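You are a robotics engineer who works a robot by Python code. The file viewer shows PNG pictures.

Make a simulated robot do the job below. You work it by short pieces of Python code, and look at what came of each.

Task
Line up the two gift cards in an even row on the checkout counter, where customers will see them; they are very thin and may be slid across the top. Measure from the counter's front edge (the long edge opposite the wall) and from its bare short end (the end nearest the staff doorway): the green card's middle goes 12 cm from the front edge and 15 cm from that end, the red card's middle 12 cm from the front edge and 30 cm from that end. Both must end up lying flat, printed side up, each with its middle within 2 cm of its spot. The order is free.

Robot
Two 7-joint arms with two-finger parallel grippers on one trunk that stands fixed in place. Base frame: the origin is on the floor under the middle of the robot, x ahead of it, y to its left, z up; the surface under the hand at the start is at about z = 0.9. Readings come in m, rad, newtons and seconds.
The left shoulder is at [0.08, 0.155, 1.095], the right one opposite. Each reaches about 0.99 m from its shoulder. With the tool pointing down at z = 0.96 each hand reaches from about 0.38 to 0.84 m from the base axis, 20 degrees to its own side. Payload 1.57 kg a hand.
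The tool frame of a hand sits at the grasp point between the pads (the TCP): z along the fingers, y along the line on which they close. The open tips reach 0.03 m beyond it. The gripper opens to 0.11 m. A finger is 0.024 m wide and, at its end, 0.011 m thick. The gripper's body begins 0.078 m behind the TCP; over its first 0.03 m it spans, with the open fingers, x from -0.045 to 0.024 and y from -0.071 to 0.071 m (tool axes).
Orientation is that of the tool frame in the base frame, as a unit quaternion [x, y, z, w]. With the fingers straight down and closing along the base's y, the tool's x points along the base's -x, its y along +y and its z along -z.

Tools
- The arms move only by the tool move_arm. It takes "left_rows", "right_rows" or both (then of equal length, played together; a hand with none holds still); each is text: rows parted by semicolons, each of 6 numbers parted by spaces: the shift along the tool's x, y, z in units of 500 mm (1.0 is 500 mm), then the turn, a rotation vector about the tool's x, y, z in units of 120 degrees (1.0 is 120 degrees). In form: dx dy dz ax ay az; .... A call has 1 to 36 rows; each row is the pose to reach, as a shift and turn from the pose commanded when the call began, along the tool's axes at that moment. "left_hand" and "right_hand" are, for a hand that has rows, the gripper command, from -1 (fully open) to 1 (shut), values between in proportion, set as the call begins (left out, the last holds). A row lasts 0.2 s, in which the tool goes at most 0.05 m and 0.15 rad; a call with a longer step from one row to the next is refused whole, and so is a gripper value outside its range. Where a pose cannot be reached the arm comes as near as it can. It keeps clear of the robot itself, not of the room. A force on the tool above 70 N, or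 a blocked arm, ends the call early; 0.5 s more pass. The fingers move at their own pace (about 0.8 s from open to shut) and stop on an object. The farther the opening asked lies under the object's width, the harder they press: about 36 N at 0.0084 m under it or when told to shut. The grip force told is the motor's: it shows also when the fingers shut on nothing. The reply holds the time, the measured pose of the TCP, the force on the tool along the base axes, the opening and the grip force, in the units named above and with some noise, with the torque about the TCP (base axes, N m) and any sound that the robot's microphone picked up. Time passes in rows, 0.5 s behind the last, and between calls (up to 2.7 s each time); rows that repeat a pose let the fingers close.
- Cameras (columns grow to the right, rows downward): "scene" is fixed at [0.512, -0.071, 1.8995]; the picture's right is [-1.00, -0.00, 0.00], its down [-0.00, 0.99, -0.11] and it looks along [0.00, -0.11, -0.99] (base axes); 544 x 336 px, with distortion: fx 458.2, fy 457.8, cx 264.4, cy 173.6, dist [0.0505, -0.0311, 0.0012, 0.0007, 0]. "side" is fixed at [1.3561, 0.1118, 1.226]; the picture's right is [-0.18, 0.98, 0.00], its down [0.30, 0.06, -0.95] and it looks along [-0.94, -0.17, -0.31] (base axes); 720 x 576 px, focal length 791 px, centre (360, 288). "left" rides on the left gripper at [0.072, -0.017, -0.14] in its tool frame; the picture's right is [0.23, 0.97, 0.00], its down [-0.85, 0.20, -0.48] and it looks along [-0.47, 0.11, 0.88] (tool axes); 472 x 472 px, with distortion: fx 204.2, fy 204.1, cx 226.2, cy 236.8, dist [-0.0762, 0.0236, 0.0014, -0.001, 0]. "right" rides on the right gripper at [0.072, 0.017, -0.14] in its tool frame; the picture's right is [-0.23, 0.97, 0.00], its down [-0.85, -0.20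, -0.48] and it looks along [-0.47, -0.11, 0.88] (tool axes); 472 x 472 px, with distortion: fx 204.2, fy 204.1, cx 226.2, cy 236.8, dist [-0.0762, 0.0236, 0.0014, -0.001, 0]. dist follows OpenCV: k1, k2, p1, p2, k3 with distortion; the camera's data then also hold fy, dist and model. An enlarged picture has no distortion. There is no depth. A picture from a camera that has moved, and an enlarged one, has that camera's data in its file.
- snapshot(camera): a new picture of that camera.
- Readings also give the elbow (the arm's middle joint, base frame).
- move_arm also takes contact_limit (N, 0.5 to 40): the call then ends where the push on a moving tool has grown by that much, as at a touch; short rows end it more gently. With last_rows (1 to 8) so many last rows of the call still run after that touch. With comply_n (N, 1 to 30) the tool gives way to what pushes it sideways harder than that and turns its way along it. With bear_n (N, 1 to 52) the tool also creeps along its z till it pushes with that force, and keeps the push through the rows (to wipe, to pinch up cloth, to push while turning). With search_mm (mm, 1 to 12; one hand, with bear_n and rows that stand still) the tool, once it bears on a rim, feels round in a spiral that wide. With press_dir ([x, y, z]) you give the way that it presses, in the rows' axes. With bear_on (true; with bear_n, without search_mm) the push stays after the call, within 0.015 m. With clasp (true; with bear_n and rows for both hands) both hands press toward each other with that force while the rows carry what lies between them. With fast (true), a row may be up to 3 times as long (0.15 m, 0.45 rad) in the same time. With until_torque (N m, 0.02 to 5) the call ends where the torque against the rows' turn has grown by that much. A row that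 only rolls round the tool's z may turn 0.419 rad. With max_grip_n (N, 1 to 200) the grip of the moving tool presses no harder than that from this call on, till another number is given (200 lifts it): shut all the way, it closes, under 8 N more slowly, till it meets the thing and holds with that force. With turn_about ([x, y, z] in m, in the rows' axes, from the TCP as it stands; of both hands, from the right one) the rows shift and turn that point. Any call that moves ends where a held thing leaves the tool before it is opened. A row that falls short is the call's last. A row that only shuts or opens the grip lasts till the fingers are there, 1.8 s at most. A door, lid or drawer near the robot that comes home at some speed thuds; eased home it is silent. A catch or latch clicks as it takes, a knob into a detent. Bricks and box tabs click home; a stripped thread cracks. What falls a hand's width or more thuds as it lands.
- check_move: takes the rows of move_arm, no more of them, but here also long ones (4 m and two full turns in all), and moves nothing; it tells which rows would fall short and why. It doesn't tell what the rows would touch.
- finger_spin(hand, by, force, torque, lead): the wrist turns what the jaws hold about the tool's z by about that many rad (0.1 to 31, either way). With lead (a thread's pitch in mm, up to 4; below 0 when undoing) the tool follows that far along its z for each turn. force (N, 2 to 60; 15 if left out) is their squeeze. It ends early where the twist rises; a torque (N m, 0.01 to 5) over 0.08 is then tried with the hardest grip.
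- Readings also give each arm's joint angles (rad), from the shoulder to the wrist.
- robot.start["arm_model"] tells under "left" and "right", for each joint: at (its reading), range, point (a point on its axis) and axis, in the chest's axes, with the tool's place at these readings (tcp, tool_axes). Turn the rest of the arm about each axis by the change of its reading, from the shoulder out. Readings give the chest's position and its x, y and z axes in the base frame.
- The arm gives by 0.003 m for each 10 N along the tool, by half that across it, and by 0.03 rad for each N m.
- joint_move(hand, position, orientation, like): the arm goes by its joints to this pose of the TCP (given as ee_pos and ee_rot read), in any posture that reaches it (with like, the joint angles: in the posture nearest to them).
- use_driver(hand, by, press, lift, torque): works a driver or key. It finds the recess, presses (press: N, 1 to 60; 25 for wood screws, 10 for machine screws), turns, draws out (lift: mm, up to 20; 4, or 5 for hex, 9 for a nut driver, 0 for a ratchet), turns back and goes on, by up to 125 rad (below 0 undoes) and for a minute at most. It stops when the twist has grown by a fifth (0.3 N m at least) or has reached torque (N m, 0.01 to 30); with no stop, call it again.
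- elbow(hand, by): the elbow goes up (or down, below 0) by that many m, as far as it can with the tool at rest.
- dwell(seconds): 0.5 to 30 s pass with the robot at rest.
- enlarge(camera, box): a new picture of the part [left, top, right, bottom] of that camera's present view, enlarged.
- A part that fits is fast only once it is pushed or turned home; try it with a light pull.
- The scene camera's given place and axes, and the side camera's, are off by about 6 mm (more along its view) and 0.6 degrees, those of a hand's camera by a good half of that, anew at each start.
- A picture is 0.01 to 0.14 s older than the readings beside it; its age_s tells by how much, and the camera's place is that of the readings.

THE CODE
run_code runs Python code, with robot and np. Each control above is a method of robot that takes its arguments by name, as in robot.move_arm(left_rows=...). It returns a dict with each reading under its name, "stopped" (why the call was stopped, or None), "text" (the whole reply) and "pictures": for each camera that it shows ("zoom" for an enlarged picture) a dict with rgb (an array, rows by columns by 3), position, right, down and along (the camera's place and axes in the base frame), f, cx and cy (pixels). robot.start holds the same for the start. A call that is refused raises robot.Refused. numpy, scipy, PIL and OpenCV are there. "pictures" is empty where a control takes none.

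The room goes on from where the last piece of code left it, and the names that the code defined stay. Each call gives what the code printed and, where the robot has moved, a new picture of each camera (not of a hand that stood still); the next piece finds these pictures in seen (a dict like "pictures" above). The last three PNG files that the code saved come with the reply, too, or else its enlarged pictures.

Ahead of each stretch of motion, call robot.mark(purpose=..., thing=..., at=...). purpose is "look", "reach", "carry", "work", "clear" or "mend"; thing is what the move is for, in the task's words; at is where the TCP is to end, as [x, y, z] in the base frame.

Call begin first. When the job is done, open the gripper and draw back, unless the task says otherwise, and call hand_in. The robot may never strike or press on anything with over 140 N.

Request:
begin()

```text
The code runs in /workdir/runs/start0.
time: 0.0
left_ee_pos: [0.6224, 0.1999, 1.1776]
left_ee_rot: [0.0, 1.0, 0.001, -0.001]
left_wrist_force: [0.5, -0.3, -0.2]
left_ft_torque: [-0.04, -0.01, 0.02]
left_grip_width: 0.1099
left_grasp_force: 0.1
left_joint angles: [-0.094, 0.401, -0.11, 1.326, -0.119, 1.414, 0.01]
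left_elbow: [0.2684, 0.1962, 1.4381]
right_ee_pos: [0.5299, -0.3124, 1.1392]
right_ee_rot: [-0.001, 1.0, 0.001, 0.0]
right_wrist_force: [-0.4, 0.6, 0.0]
right_ft_torque: [0.01, -0.01, 0.02]
right_grip_width: 0.1098
right_grasp_force: 0.1
right_joint angles: [0.225, 0.199, -0.016, 1.672, -0.161, 1.232, -0.19]
right_elbow: [0.1937, -0.2418, 1.4638]
chest position: [0.0832, -0.0007, 1.0956]
chest axes: [[1.0, 0.0, -0.0031], [0.0, 1.0, 0.0003], [0.0031, -0.0003, 1.0]]
at 0 s; pictures: scene, right, left, side
```

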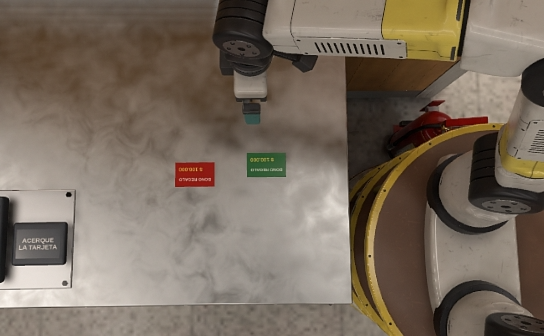

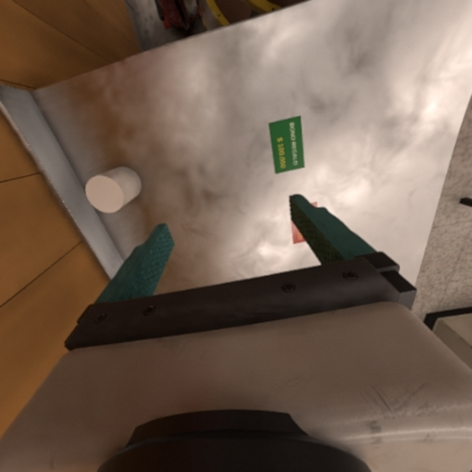

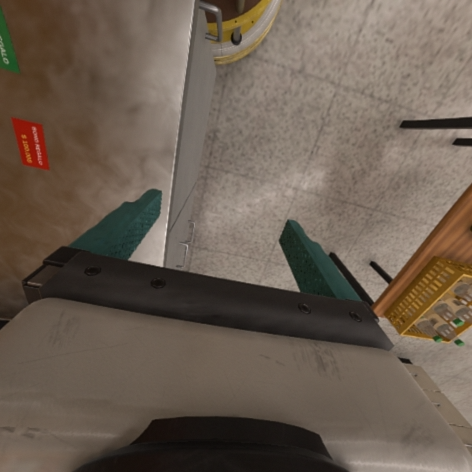

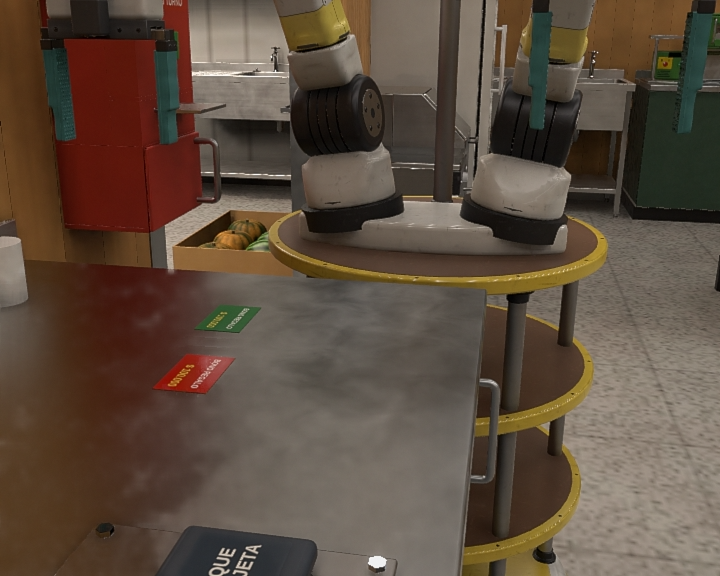

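```python
from PIL import Image
import cv2
S=robot.start
print(S.keys())
for k,p in S['pictures'].items():
    print(k,{a:b for a,b in p.items() if a!='rgb'})
    Image.fromarray(p['rgb']).save(f's_{k}.png')
print(S['arm_model'])
Image.fromarray(S['pictures']['scene']['rgb']).resize((1632,1008),Image.LANCZOS).save('a.png')
Image.fromarray(S['pictures']['right']['rgb']).resize((1180,1180),Image.LANCZOS).save('b.png')
Image.fromarray(S['pictures']['left']['rgb']).resize((1180,1180),Image.LANCZOS).save('c.png')
```

```text
dict_keys(['stopped', 'text', 'time', 'left_ee_pos', 'left_ee_rot', 'left_wrist_force', 'left_ft_torque', 'left_grip_width', 'left_grasp_force', 'left_joint angles', 'left_elbow', 'right_ee_pos', 'right_ee_rot', 'right_wrist_force', 'right_ft_torque', 'right_grip_width', 'right_grasp_force', 'right_joint angles', 'right_elbow', 'chest position', 'chest axes', 'pictures', 'arm_model'])
scene {'position': array([ 0.512 , -0.071 ,  1.8995]), 'right': array([-1.    , -0.0031,  0.    ]), 'down': array([-0.0031,  0.9937, -0.1117]), 'along': array([ 3.000e-04, -1.117e-01, -9.937e-01]), 'f': 458.2, 'cx': 264.4, 'cy': 173.6, 'fy': 457.8, 'dist': array([ 0.0505, -0.0311,  0.0012,  0.0007,  0.    ]), 'model': 'radial', 'age_s': 0.041}
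right {'position': array([ 0.4595, -0.296 ,  1.2794]), 'right': array([ 2.264e-01,  9.740e-01, -4.000e-04]), 'down': array([ 0.8562, -0.1988,  0.4768]), 'along': array([ 0.4644, -0.1084, -0.879 ]), 'f': 204.2, 'cx': 226.2, 'cy': 236.8, 'fy': 204.1, 'dist': array([-0.0762,  0.0236,  0.0014, -0.001 ,  0.    ]), 'model': 'radial', 'age_s': 0.04}
left {'position': array([0.549 , 0.1794, 1.3182]), 'right': array([-2.279e-01,  9.737e-01,  7.000e-04]), 'down': array([0.856 , 0.2001, 0.4767]), 'along': array([ 0.464 ,  0.1092, -0.8791]), 'f': 204.2, 'cx': 226.2, 'cy': 236.8, 'fy': 204.1, 'dist': array([-0.0762,  0.0236,  0.0014, -0.001 ,  0.    ]), 'model': 'radial', 'age_s': 0.022}
side {'position': array([1.3561, 0.1118, 1.226 ]), 'right': array([-0.1817,  0.9833,  0.    ]), 'down': array([ 0.3034,  0.0561, -0.9512]), 'along': array([-0.9354, -0.1729, -0.3085]), 'f': 791.3, 'cx': 360.0, 'cy': 288.0, 'age_s': 0.027}
{'left': {'at': [-0.09355, 0.40055, -0.11013, 1.32715, -0.11851, 1.41372, 0.01047], 'range': [[-2.25147, 2.25147], [-1.46608, 2.05949], [-2.56563, 2.56563], [0.03491, 2.56563], [-2.86234, 2.86234], [-2.00713, 2.00713], [-3.00197, 3.00197]], 'point': [[-0.003, 0.1313, -0.1478], [-0.0034, 0.1553, 0.0003], [0.0419, 0.1683, 0.1081], [0.1833, 0.1973, 0.3448], [0.2991, 0.2007, 0.3658], [0.5329, 0.1983, 0.33], [0.5333, 0.1983, 0.26]], 'axis': [[-0.0031, 0.1596, 0.9872], [0.0939, 0.9829, -0.1586], [-0.3854, -0.111, -0.9161], [-0.0076, 0.9931, -0.1171], [-0.9884, 0.0103, 0.1512], [0.0103, 0.9999, -0.0002], [-0.0053, 0.0002, 1.0]], 'slides': [False, False, False, False, False, False, False], 'tcp': [0.5342, 0.1982, 0.087], 'tool_axes': [[-1.0, -0.0001, -0.0053], [-0.0001, 1.0, -0.0002], [0.0053, -0.0002, -1.0]]}, 'right': {'at': [0.22532, 0.19984, -0.01571, 1.67255, -0.16092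, 1.2329, -0.19007], 'range': [[-2.25147, 2.25147], [-1.46608, 2.05949], [-2.56563, 2.56563], [0.03491, 2.56563], [-2.86234, 2.86234], [-2.00713, 2.00713], [-3.00197, 3.00197]], 'point': [[-0.003, -0.1309, -0.1477], [-0.0034, -0.1547, 0.0004], [0.019, -0.1782, 0.1135], [0.1079, -0.2407, 0.3685], [0.2223, -0.269, 0.3681], [0.4418, -0.3112, 0.2909], [0.4422, -0.3112, 0.2209]], 'axis': [[0.0031, 0.159, -0.9873], [0.223, 0.9623, 0.1557], [0.1904, -0.1997, 0.9612], [0.2379, 0.9593, 0.1521], [0.9282, -0.1784, -0.3266], [0.189, 0.982, 0.0007], [0.0053, -0.0003, -1.0]], 'slides': [False, False, False, False, False, False, False], 'tcp': [0.4431, -0.3113, 0.0479], 'tool_axes': [[-1.0, 0.0001, -0.0053], [0.0001, 1.0, -0.0003], [0.0053, -0.0003, -1.0]]}}
at 0 s; pictures: a.png, b.png, c.png
```

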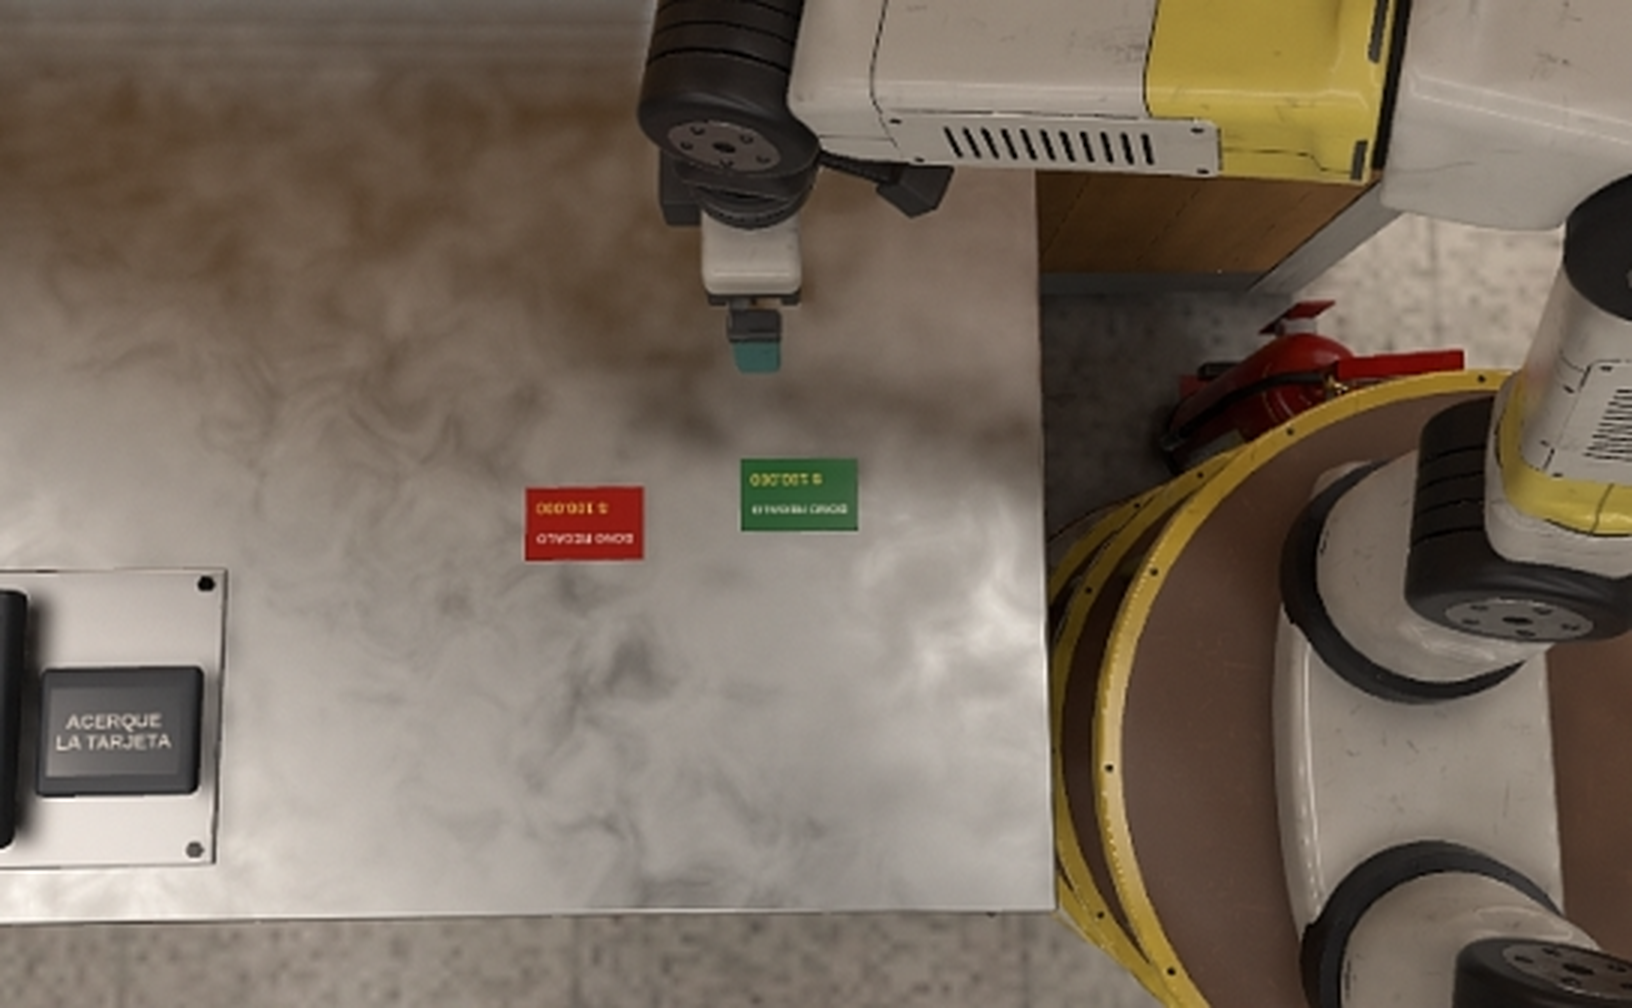

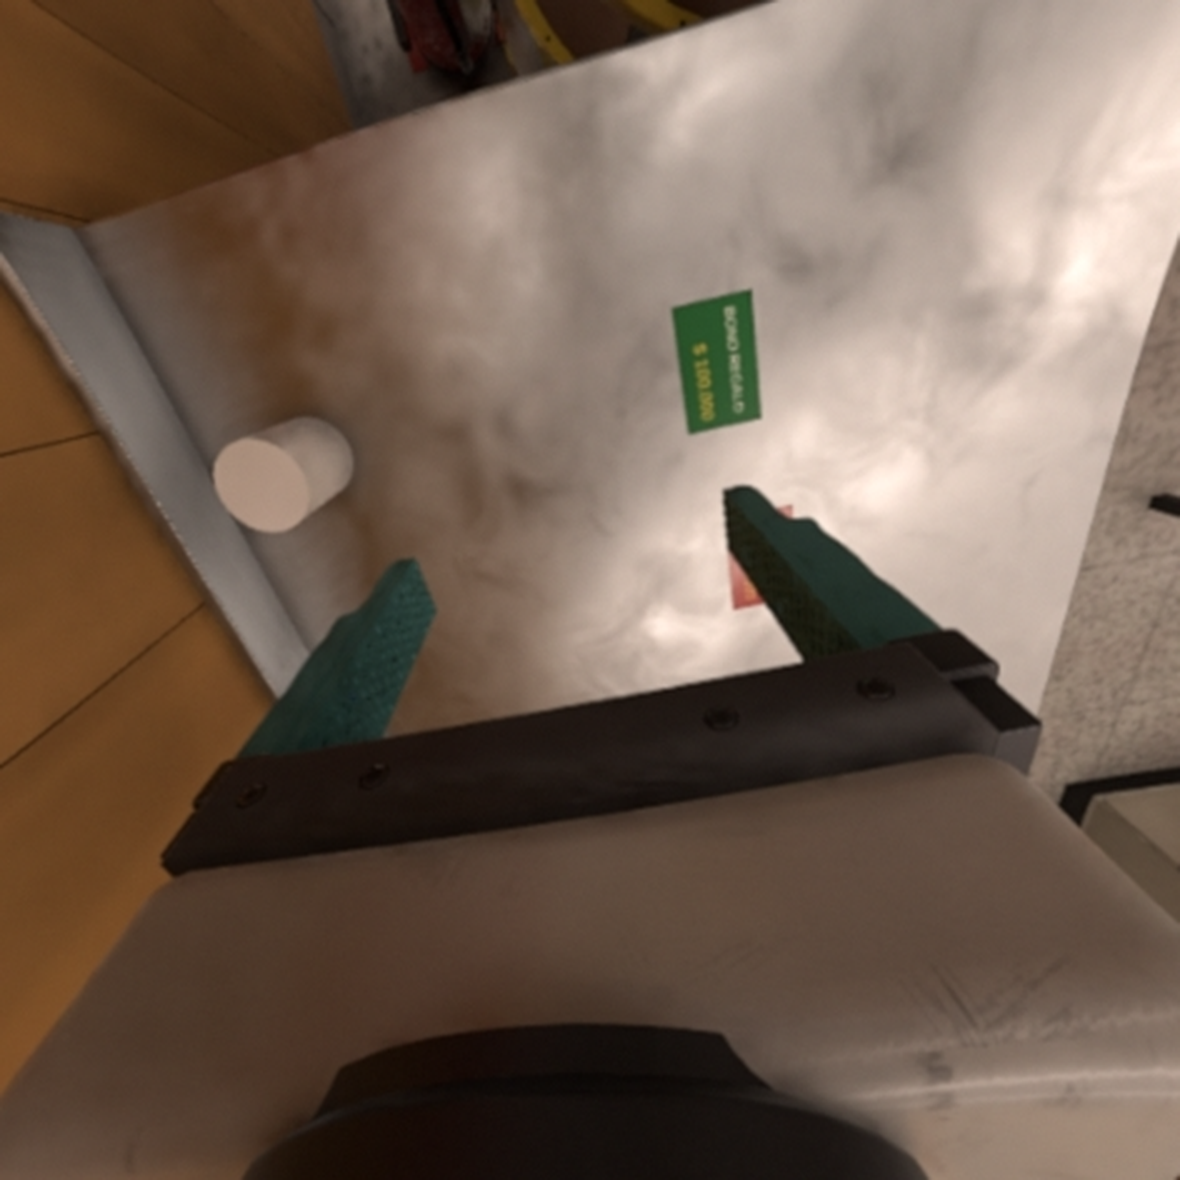

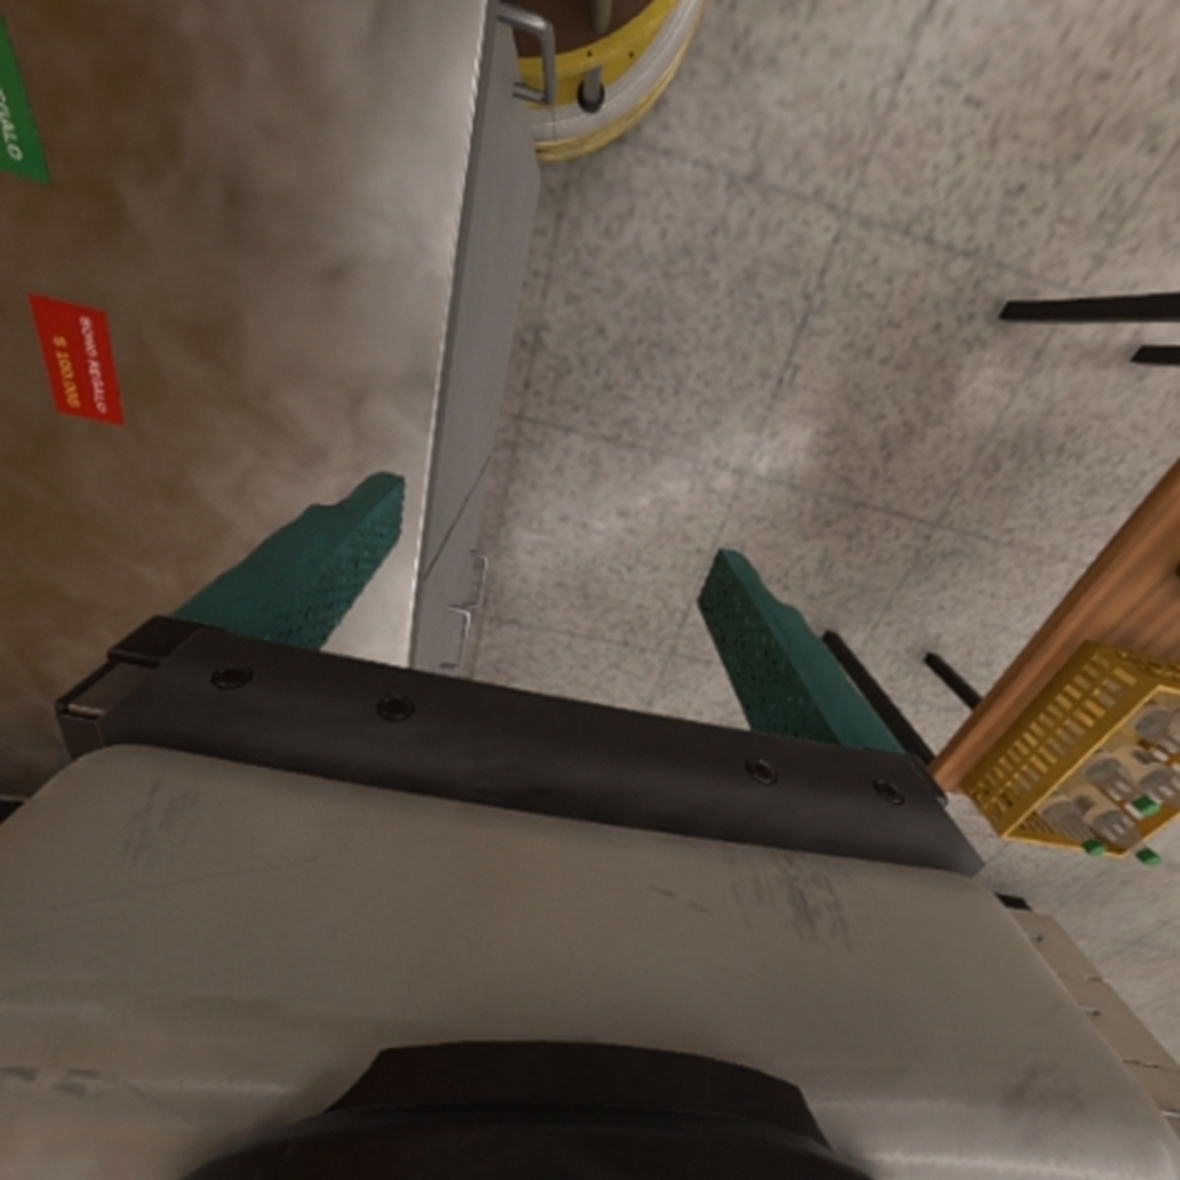

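```python
def ray(p,uv):
    uv=np.array(uv,float).reshape(-1,1,2)
    K=np.array([[p['f'],0,p['cx']],[0,p.get('fy',p['f']),p['cy']],[0,0,1]])
    d=p.get('dist',None)
    d=np.zeros(5) if d is None else np.array(d,float)
    n=cv2.undistortPointsIter(uv,K,d,None,None,(cv2.TERM_CRITERIA_COUNT|cv2.TERM_CRITERIA_EPS,100,1e-9)).reshape(-1,2)
    r=n[:,:1]*p['right']+n[:,1:]*p['down']+p['along']
    return r/np.linalg.norm(r,axis=1,keepdims=True)
def hit(p,uv,z=0.9):
    r=ray(p,uv);o=np.array(p['position'])
    return o+r*((z-o[2])/r[:,2:3])
def proj(p,P):
    P=np.array(P,float).reshape(-1,3)-p['position']
    c=np.stack([P@p['right'],P@p['down'],P@p['along']],1)
    K=np.array([[p['f'],0,p['cx']],[0,p.get('fy',p['f']),p['cy']],[0,0,1]])
    d=p.get('dist',None)
    d=np.zeros(5) if d is None else np.array(d,float)
    return cv2.projectPoints(c,np.zeros(3),np.zeros(3),K,d)[0].reshape(-1,2)
np.set_printoptions(precision=4,suppress=True)
z1=robot.enlarge(camera='scene',box=[160,130,380,320])['pictures']['zoom']
z2=robot.enlarge(camera='side',box=[130,260,300,410])['pictures']['zoom']
z3=robot.enlarge(camera='side',box=[400,250,560,450])['pictures']['zoom']
for z in (z1,z2,z3): print(z['rgb'].shape,{a:b for a,b in z.items() if a!='rgb'})
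```

```text
(333, 544, 3) {'position': array([ 0.512 , -0.071 ,  1.8995]), 'right': array([-1.    , -0.0031,  0.    ]), 'down': array([-0.0031,  0.9937, -0.1117]), 'along': array([ 0.0003, -0.1117, -0.9937]), 'f': 805.6, 'cx': 262.2, 'cy': 76.5, 'age_s': 0.041}
(576, 720, 3) {'position': array([1.3561, 0.1118, 1.226 ]), 'right': array([-0.1817,  0.9833,  0.    ]), 'down': array([ 0.3034,  0.0561, -0.9512]), 'along': array([-0.9354, -0.1729, -0.3085]), 'f': 3038.5, 'cx': 916.8, 'cy': 107.5, 'age_s': 0.027}
(576, 720, 3) {'position': array([1.3561, 0.1118, 1.226 ]), 'right': array([-0.1817,  0.9833,  0.    ]), 'down': array([ 0.3034,  0.0561, -0.9512]), 'along': array([-0.9354, -0.1729, -0.3085]), 'f': 2278.9, 'cx': 14.4, 'cy': 109.4, 'age_s': 0.027}
at 0 s; pictures: 002_zoom.png, 003_zoom.png, 004_zoom.png
```

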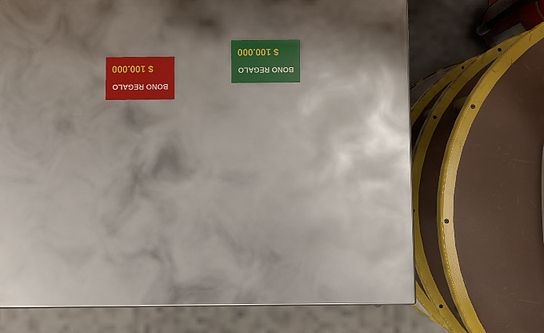

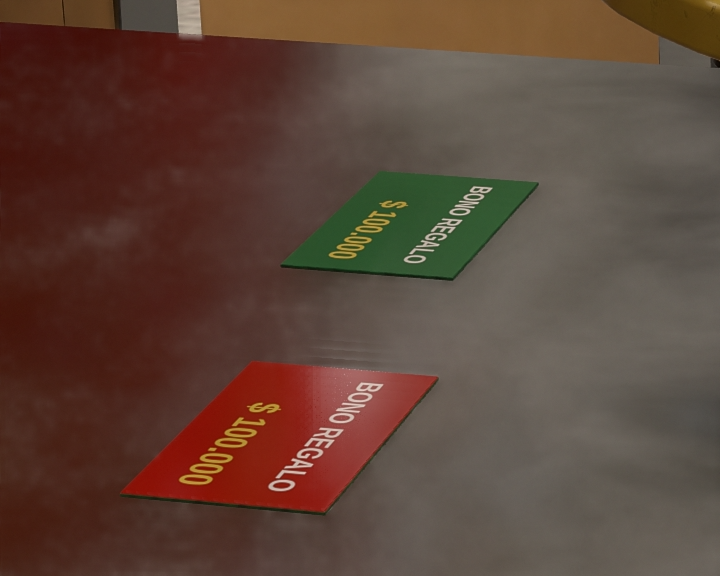

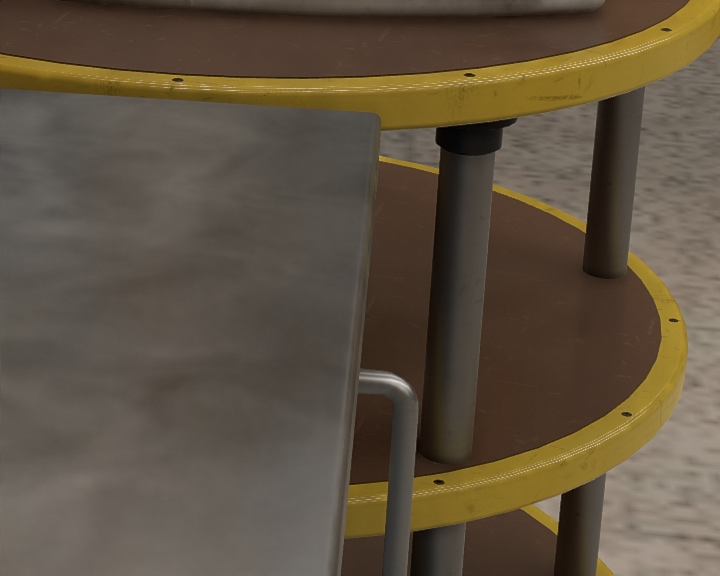

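```python
P=S['pictures']
def rep(name,p,uv,z=0.9):
    h=hit(p,uv,z);print(name,'mid',h.mean(0),'sides',np.linalg.norm(h-np.roll(h,-1,0),axis=1));print(h[:,:2].tolist() if 0 else h[:,:2].round(4).tolist());return h
rep('G scene',z1,[[231,40],[300,39.5],[300.5,82],[231.5,82.5]])
rep('R scene',z1,[[106,57],[174.5,56.5],[174.5,99],[105.5,99.5]])
rep('G side',z2,[[281,265],[380,171],[539,182],[453,278]])
rep('R side',z2,[[121,493],[252,361],[438,376],[326,512]])
rep('G right',P['right'],(np.array([[689,434],[672,308],[752,289],[762,418]])+.5)/2.5-.5)
rep('R left',P['left'],(np.array([[57,411],[28,294],[106,309],[124,425]])+.5)/2.5-.5)
print('scene edges',hit(z1,[[408,0],[411,150],[415,303],[200,305],[0,306]]))
print('side edges',hit(z3,[[0,88],[379,114],[341,575]]),hit(z2,[[0,22],[660,64]]))
print('right edges',hit(P['right'],(np.array([[90,224],[400,117],[775,1],[1179,238],[1040,715]])+.5)/2.5-.5))
print('left edges',hit(P['left'],(np.array([[490,1],[447,320],[412,660]])+.5)/2.5-.5))
za=robot.enlarge(camera='scene',box=[165,130,300,210])['pictures']['zoom']
zb=robot.enlarge(camera='scene',box=[290,265,380,320])['pictures']['zoom']
zc=robot.enlarge(camera='left',box=[150,0,250,100])['pictures']['zoom']
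```

```text
G scene mid [ 0.5079 -0.203   0.9   ] sides [0.0866 0.0536 0.0861 0.0536]
[[0.5516, -0.2293], [0.465, -0.2302], [0.4645, -0.1766], [0.5506, -0.1757]]
R scene mid [ 0.6647 -0.1811  0.9   ] sides [0.0858 0.0534 0.0859 0.0534]
[[0.7079, -0.2073], [0.6222, -0.2082], [0.6214, -0.1548], [0.7072, -0.1539]]
G side mid [ 0.5097 -0.2037  0.9   ] sides [0.0872 0.0543 0.0871 0.0542]
[[0.5528, -0.2305], [0.4656, -0.2311], [0.4666, -0.1768], [0.5538, -0.1763]]
R side mid [ 0.6682 -0.183   0.9   ] sides [0.0864 0.0541 0.0867 0.0544]
[[0.711, -0.2097], [0.6246, -0.2104], [0.6253, -0.1563], [0.712, -0.1554]]
G right mid [ 0.5088 -0.1987  0.9   ] sides [0.085  0.0534 0.0852 0.0537]
[[0.5515, -0.2253], [0.4664, -0.2257], [0.4662, -0.1723], [0.5514, -0.1716]]
R left mid [ 0.6559 -0.1864  0.9   ] sides [0.0845 0.0548 0.0868 0.0536]
[[0.6987, -0.2133], [0.6142, -0.2137], [0.6119, -0.159], [0.6987, -0.1596]]
scene edges [[ 0.3286 -0.2811  0.9   ]
 [ 0.3281 -0.0925  0.9   ]
 [ 0.3265  0.0919  0.9   ]
 [ 0.5867  0.0951  0.9   ]
 [ 0.8286  0.097   0.9   ]]
side edges [[ 0.3363 -0.0837  0.9   ]
 [ 0.3439  0.0956  0.9   ]
 [ 0.773   0.0985  0.9   ]] [[ 0.3273 -0.4334  0.9   ]
 [ 0.3342 -0.1721  0.9   ]]
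right edges [[ 0.3312 -0.5764  0.9   ]
 [ 0.3298 -0.3653  0.9   ]
 [ 0.3304 -0.1499  0.9   ]
 [ 0.496   0.0988  0.9   ]
 [ 0.9105  0.1031  0.9   ]]
left edges [[0.3889 0.0961 0.9   ]
 [0.5668 0.0938 0.9   ]
 [0.8805 0.0972 0.9   ]]
at 0 s; pictures: 005_zoom.png, 006_zoom.png, 007_zoom.png
```

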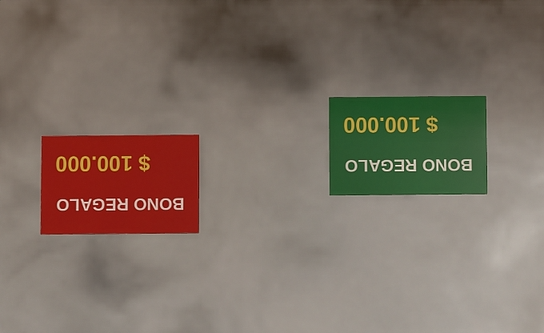

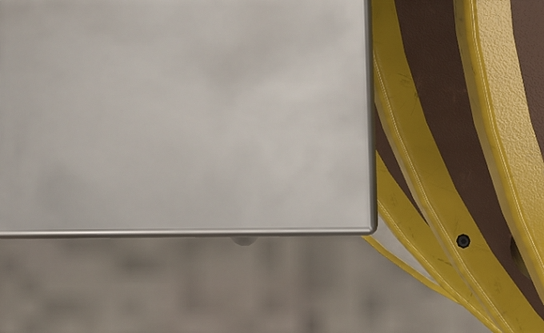

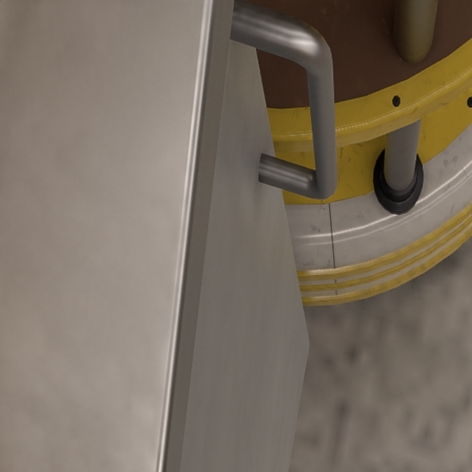

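```python
from scipy.spatial.transform import Rotation as Rot
print(hit(zb,[[377.5,235],[0,238.5],[372,0]]))
print(hit(zc,[[214,0],[165,471]]))
G0=rep('G',za,[[329,97],[486,95.5],[487,193.5],[330,195]],0.901).mean(0)
R0=rep('R',za,[[41.5,136],[199,134.5],[198.5,232.5],[40,234]],0.901).mean(0)
C=hit(zb,[[377.5,235]])[0]
e=hit(z1,[[0,307.5]])[0]-C; e/=np.linalg.norm(e); n=np.array([e[1],-e[0],0])
print(C,e,n)
GT=C+0.15*e+0.12*n; RT=C+0.30*e+0.12*n
print('targets',GT,RT,'shifts',GT-G0,RT-R0)
RD=np.diag([-1.,1,-1])
def rows_from(p0,pts,R=RD):
    return '; '.join(' '.join(f'{v:.6f}' for v in list(R.T@(np.array(q)-p0)/0.5)+[0,0,0]) for q in pts)
p0=np.array(S['right_ee_pos'])
pts=[[0.508,-0.201,0.945],[0.508,-0.201,0.93],[0.477,-0.024,0.93],[0.477,-0.024,0.97],[0.663,-0.182,0.95],[0.663,-0.182,0.93],[0.627,-0.024,0.93],[0.6,-0.2,1.08]]
print(robot.check_move(right_rows=rows_from(p0,pts))['text'])
```

```text
[[0.3252 0.0935 0.9   ]
 [0.4574 0.0951 0.9   ]
 [0.3257 0.0125 0.9   ]]
[[0.3888 0.0953 0.9   ]
 [0.5207 0.0958 0.9   ]]
G mid [ 0.5081 -0.2028  0.901 ] sides [0.0858 0.0538 0.0853 0.0538]
[[0.5513, -0.2292], [0.4656, -0.2303], [0.4651, -0.1764], [0.5504, -0.1754]]
R mid [ 0.6647 -0.181   0.901 ] sides [0.0858 0.0536 0.0859 0.0536]
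[[0.7079, -0.2072], [0.6221, -0.2083], [0.6215, -0.1547], [0.7074, -0.1536]]
[0.3252 0.0935 0.9   ] [0.9999 0.0104 0.    ] [ 0.0104 -0.9999  0.    ]
targets [ 0.4764 -0.0249  0.9   ] [ 0.6264 -0.0233  0.9   ] shifts [-0.0317  0.1779 -0.001 ] [-0.0383  0.1576 -0.001 ]
every row is in reach
at 0 s; pictures: scene, side
```

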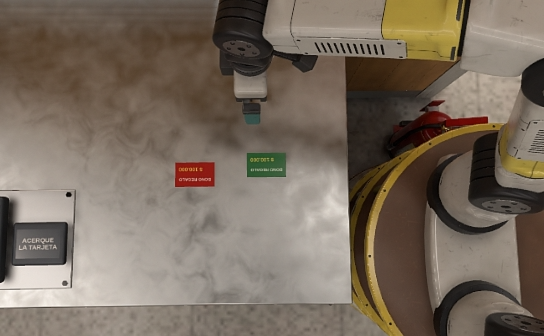

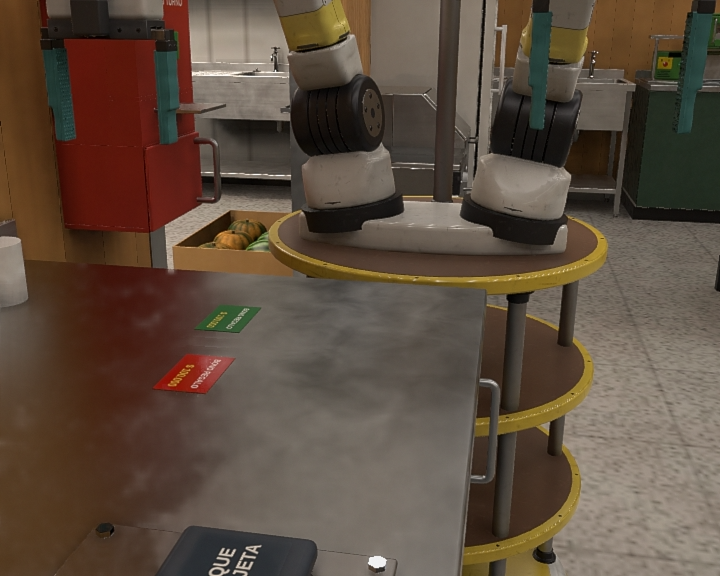

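```python
def ease(n):
    t=np.arange(1,n+1)/n
    return t*t*(3-2*t)
def bez(ctrl,n):
    ctrl=np.array(ctrl,float);out=[]
    for s in ease(n):
        c=ctrl.copy()
        while len(c)>1: c=c[:-1]*(1-s)+c[1:]*s
        out.append(c[0])
    return np.array(out)
tgt=np.array([0.508,-0.201,0.945])
pts=bez([p0,[0.512,-0.22,1.06],tgt],9)
print(np.linalg.norm(np.diff(np.vstack([p0,pts]),axis=0),axis=1))
robot.mark(purpose='reach',thing='green gift card',at=[0.508,-0.201,0.931])
r=robot.move_arm(right_rows=rows_from(p0,pts),right_hand=0.745)
print(r['text'])
z=robot.enlarge(camera='side',box=[150,230,310,360])['pictures']['zoom']
zr=robot.enlarge(camera='right',box=[130,110,330,310])['pictures']['zoom']
```

```text
[0.0084 0.0221 0.0312 0.0361 0.0373 0.0354 0.0301 0.0211 0.008 ]
time: 2.6
left_ee_pos: [0.6227, 0.1999, 1.178]
left_ee_rot: [0.0, 1.0, 0.001, -0.001]
left_wrist_force: [0.9, -0.1, 0.4]
left_ft_torque: [-0.01, -0.01, -0.01]
left_grip_width: 0.1099
left_grasp_force: 0.0
left_joint angles: [-0.094, 0.401, -0.11, 1.325, -0.119, 1.417, 0.01]
left_elbow: [0.2684, 0.1962, 1.4381]
right_ee_pos: [0.5075, -0.1983, 0.9458]
right_ee_rot: [0.0, 1.0, 0.001, 0.0]
right_wrist_force: [0.4, -0.1, -0.5]
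right_ft_torque: [0.02, 0.01, 0.0]
right_grip_width: 0.0142
right_grasp_force: 0.1
right_joint angles: [0.073, 0.375, 0.005, 2.101, -0.264, 0.668, 0.14]
right_elbow: [0.2576, -0.2252, 1.4371]
right joints allow a turn about the tool's z of: [4.189, -3.84]
chest position: [0.0833, -0.0005, 1.0956]
chest axes: [[1.0, 0.0, -0.0032], [0.0, 1.0, 0.0001], [0.0032, -0.0001, 1.0]]
at 3 s; pictures: scene, right, side, 011_zoom.png, 012_zoom.png
```

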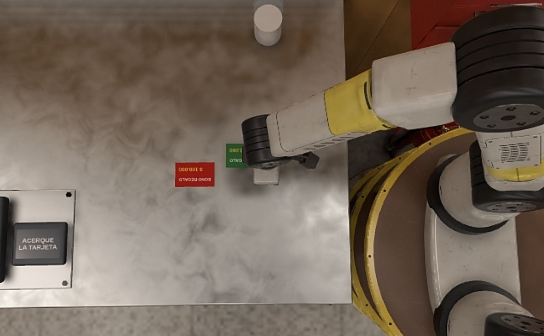

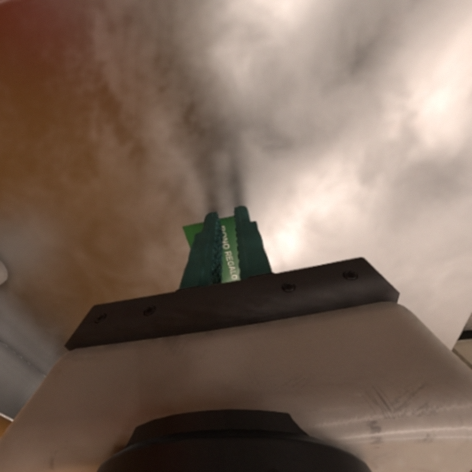

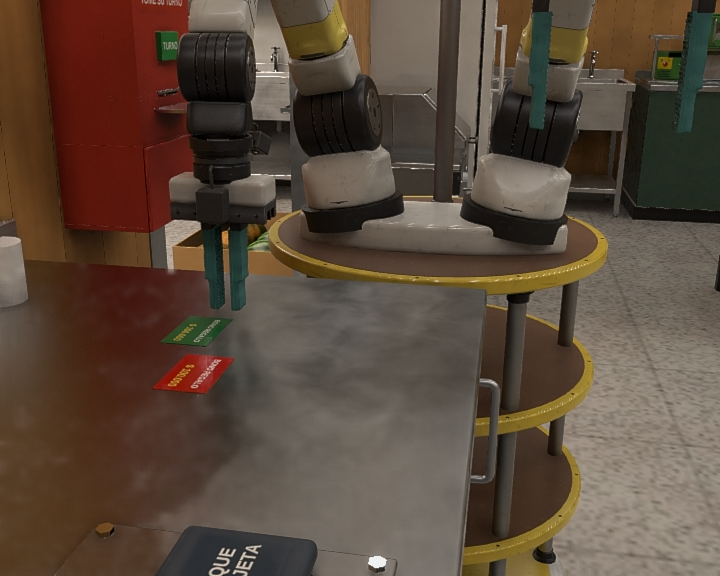

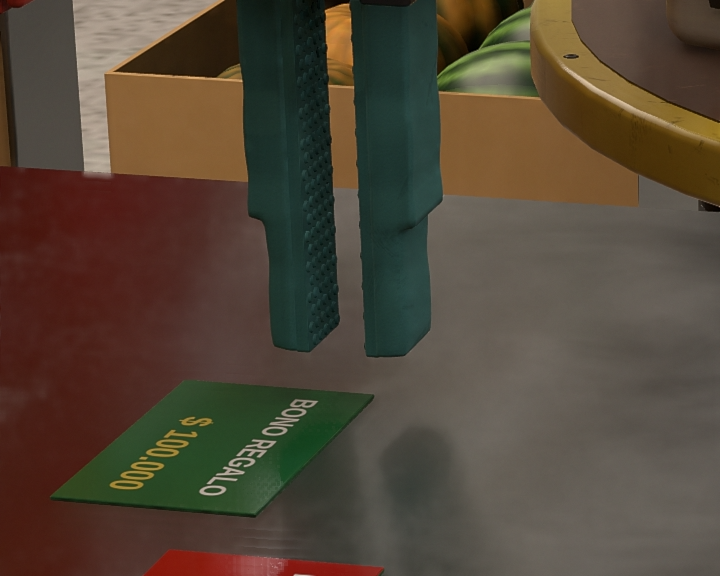

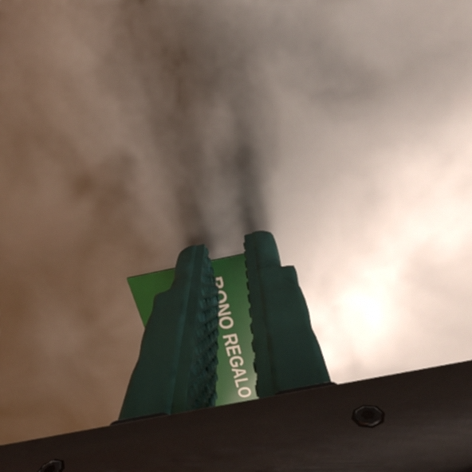

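```python
rep('G side',z,[[51,497],[184,380],[375,394],[256,514]])
print(hit(zr,[[126,277],[243,254]],0.901))
z=robot.enlarge(camera='side',box=[130,260,300,410])['pictures']['zoom']
za=robot.enlarge(camera='scene',box=[165,130,300,210])['pictures']['zoom']
```

```text
G side mid [ 0.5554 -0.2251  0.9   ] sides [0.0866 0.0547 0.0869 0.0542]
[[0.5981, -0.2523], [0.5114, -0.2523], [0.5125, -0.1976], [0.5994, -0.1981]]
[[ 0.5114 -0.2469  0.901 ]
 [ 0.5124 -0.1942  0.901 ]]
at 3 s; pictures: 014_zoom.png, 015_zoom.png
```

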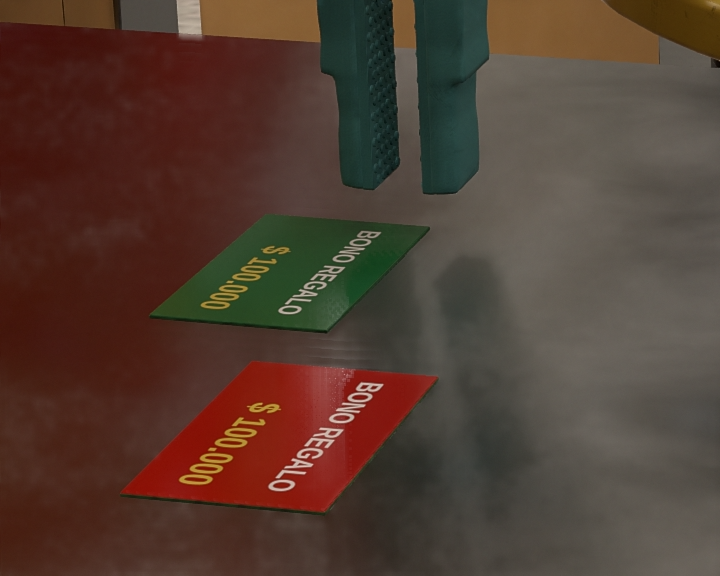

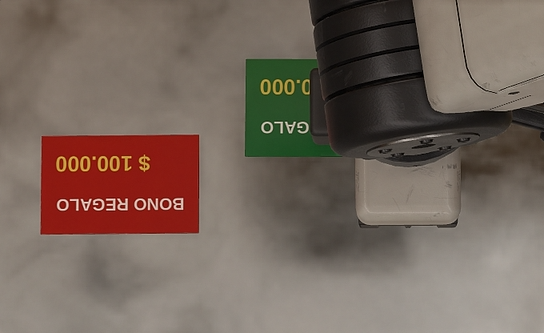

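```python
print(hit(za,[[246,59],[246,156.5]],0.901))
print('tip in side',proj(z,[0.5075,-0.1983,0.9158]))
p=np.array(r['right_ee_pos'])
tgt=np.array([0.554,-0.222,0.939])
robot.mark(purpose='reach',thing='green gift card',at=[0.554,-0.222,0.931])
r=robot.move_arm(right_rows=rows_from(p,bez([p,[0.545,-0.217,0.946],tgt],4)))
def show(r):
    print({k:v for k,v in r.items() if k in('stopped','time') or (k.startswith('right') and 'joint' not in k)})
show(r)
z=robot.enlarge(camera='side',box=[130,260,300,410])['pictures']['zoom']
zr=robot.enlarge(camera='right',box=[130,110,330,310])['pictures']['zoom']
```

```text
[[ 0.597  -0.2501  0.901 ]
 [ 0.5963 -0.1963  0.901 ]]
tip in side [[431.1692 172.5825]]
{'stopped': None, 'time': 3.7, 'right_ee_pos': [0.5537, -0.2258, 0.938], 'right_ee_rot': [0.0, 1.0, 0.001, -0.001], 'right_wrist_force': [0.2, -0.4, -0.2], 'right_ft_torque': [0.03, 0.0, 0.05], 'right_grip_width': 0.0142, 'right_grasp_force': 0.1, 'right_elbow': [0.2938, -0.2337, 1.4187]}
at 4 s; pictures: scene, right, side, 017_zoom.png, 018_zoom.png
```

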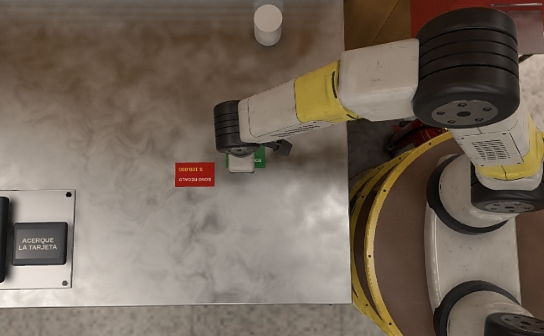

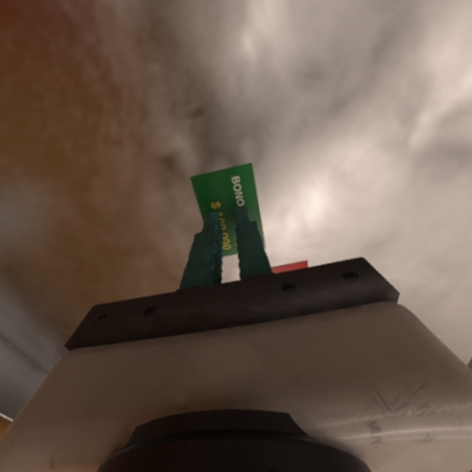

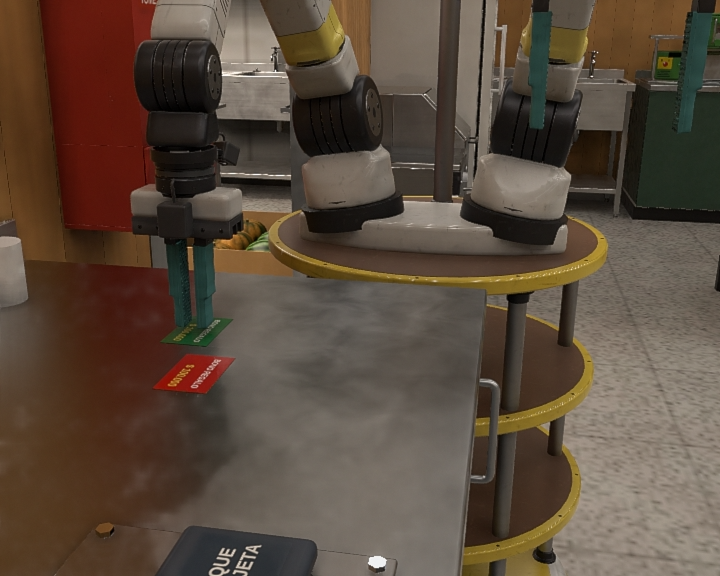

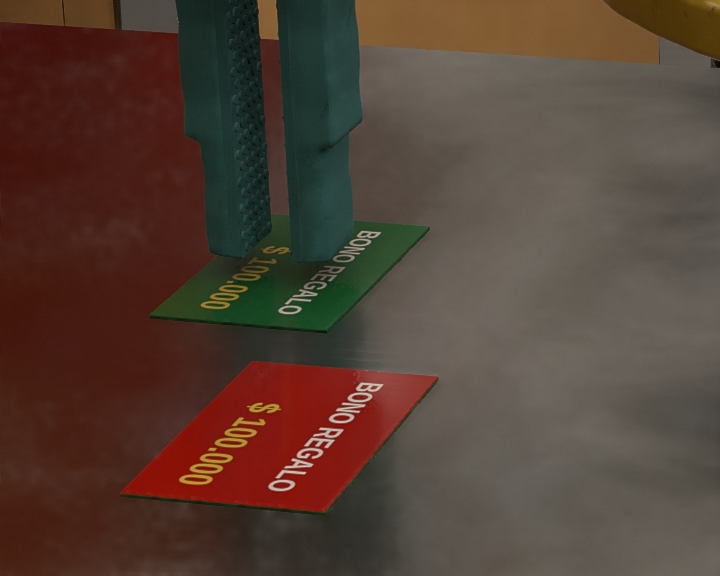

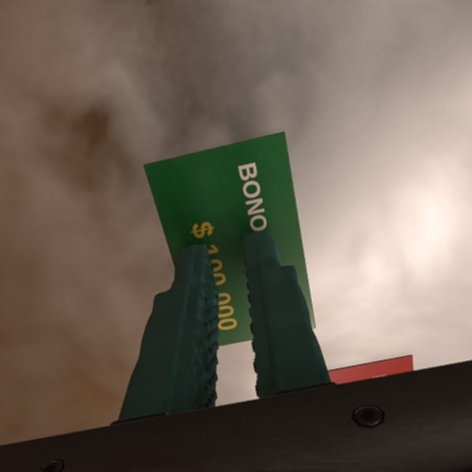

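```python
print(hit(zr,[[144,164],[285,131],[315,327]],0.901))
robot.mark(purpose='reach',thing='green gift card',at=[0.554,-0.222,0.931])
d=[[0,0.002,-0.003],[0,0.003,-0.005]]+[[0,0.003,-0.005-0.0015*i] for i in range(1,9)]
r=robot.move_arm(right_rows=rows_from(np.zeros(3),d),contact_limit=3)
show(r)
z=robot.enlarge(camera='side',box=[130,260,300,410])['pictures']['zoom']
zr=robot.enlarge(camera='right',box=[130,110,330,310])['pictures']['zoom']
```

```text
[[ 0.5126 -0.2468  0.901 ]
 [ 0.513  -0.193   0.901 ]
 [ 0.5988 -0.1939  0.901 ]]
{'stopped': "stopped in row 6 (right hand): the force on the tool changed by as much as was asked; the commanded pose now lies on the row's line, as far along as the tool got", 'time': 5.4, 'right_ee_pos': [0.5542, -0.2215, 0.9311], 'right_ee_rot': [0.0, 1.0, 0.001, 0.0], 'right_wrist_force': [0.4, 0.5, 0.4], 'right_ft_torque': [-0.01, 0.0, 0.0], 'right_grip_width': 0.0142, 'right_grasp_force': 0.0, 'right_elbow': [0.2949, -0.2308, 1.4162]}
at 5 s; pictures: scene, right, side, 021_zoom.png, 022_zoom.png
```

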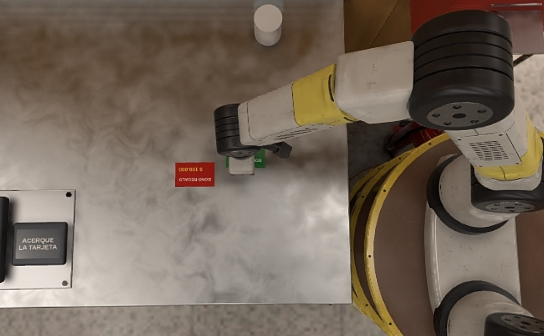

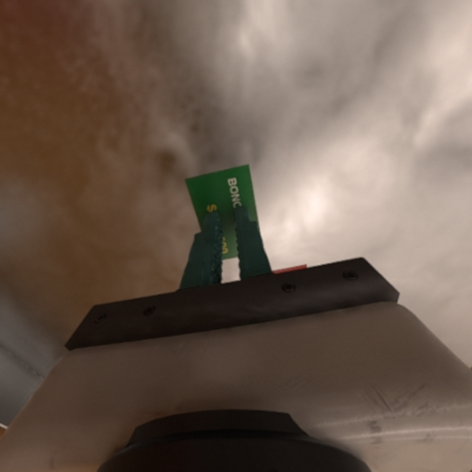

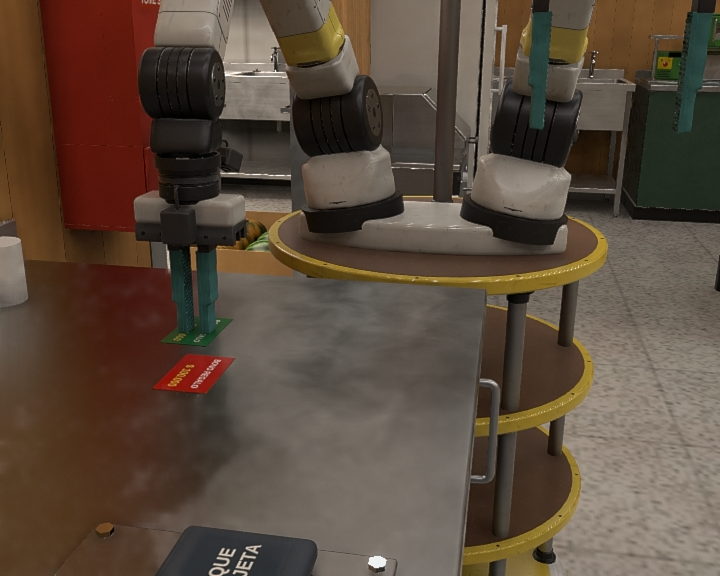

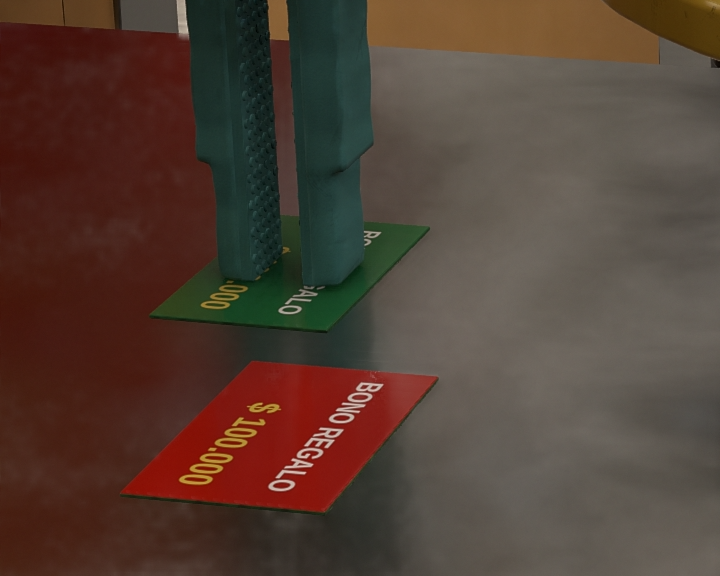

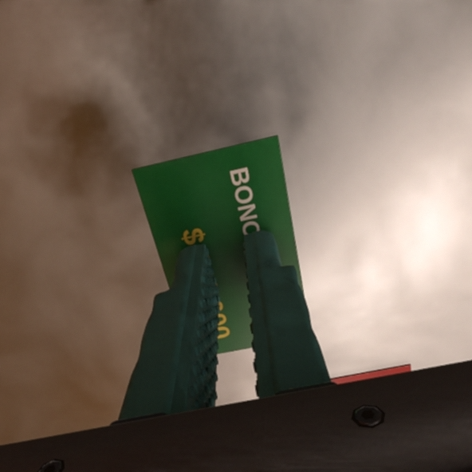

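```python
p=np.array(r['right_ee_pos'])
dG=np.array([-0.0755,0.1995,0])
robot.mark(purpose='carry',thing='green gift card',at=(p+dG).tolist())
d=[np.zeros(3)]*2+[dG*s for s in ease(18)]
r=robot.move_arm(right_rows=rows_from(np.zeros(3),d),bear_n=6)
show(r)
z=robot.enlarge(camera='side',box=[300,250,500,400])['pictures']['zoom']
zr=robot.enlarge(camera='right',box=[130,110,330,310])['pictures']['zoom']
```

```text
{'stopped': None, 'time': 9.8, 'right_ee_pos': [0.4788, -0.0217, 0.9305], 'right_ee_rot': [0.0, 1.0, -0.003, 0.0], 'right_wrist_force': [0.8, -1.0, 4.7], 'right_ft_torque': [-0.11, 0.0, 0.0], 'right_grip_width': 0.0145, 'right_grasp_force': 0.9, 'right_elbow': [0.2771, -0.1394, 1.4351]}
at 10 s; pictures: scene, right, side, 025_zoom.png, 026_zoom.png
```

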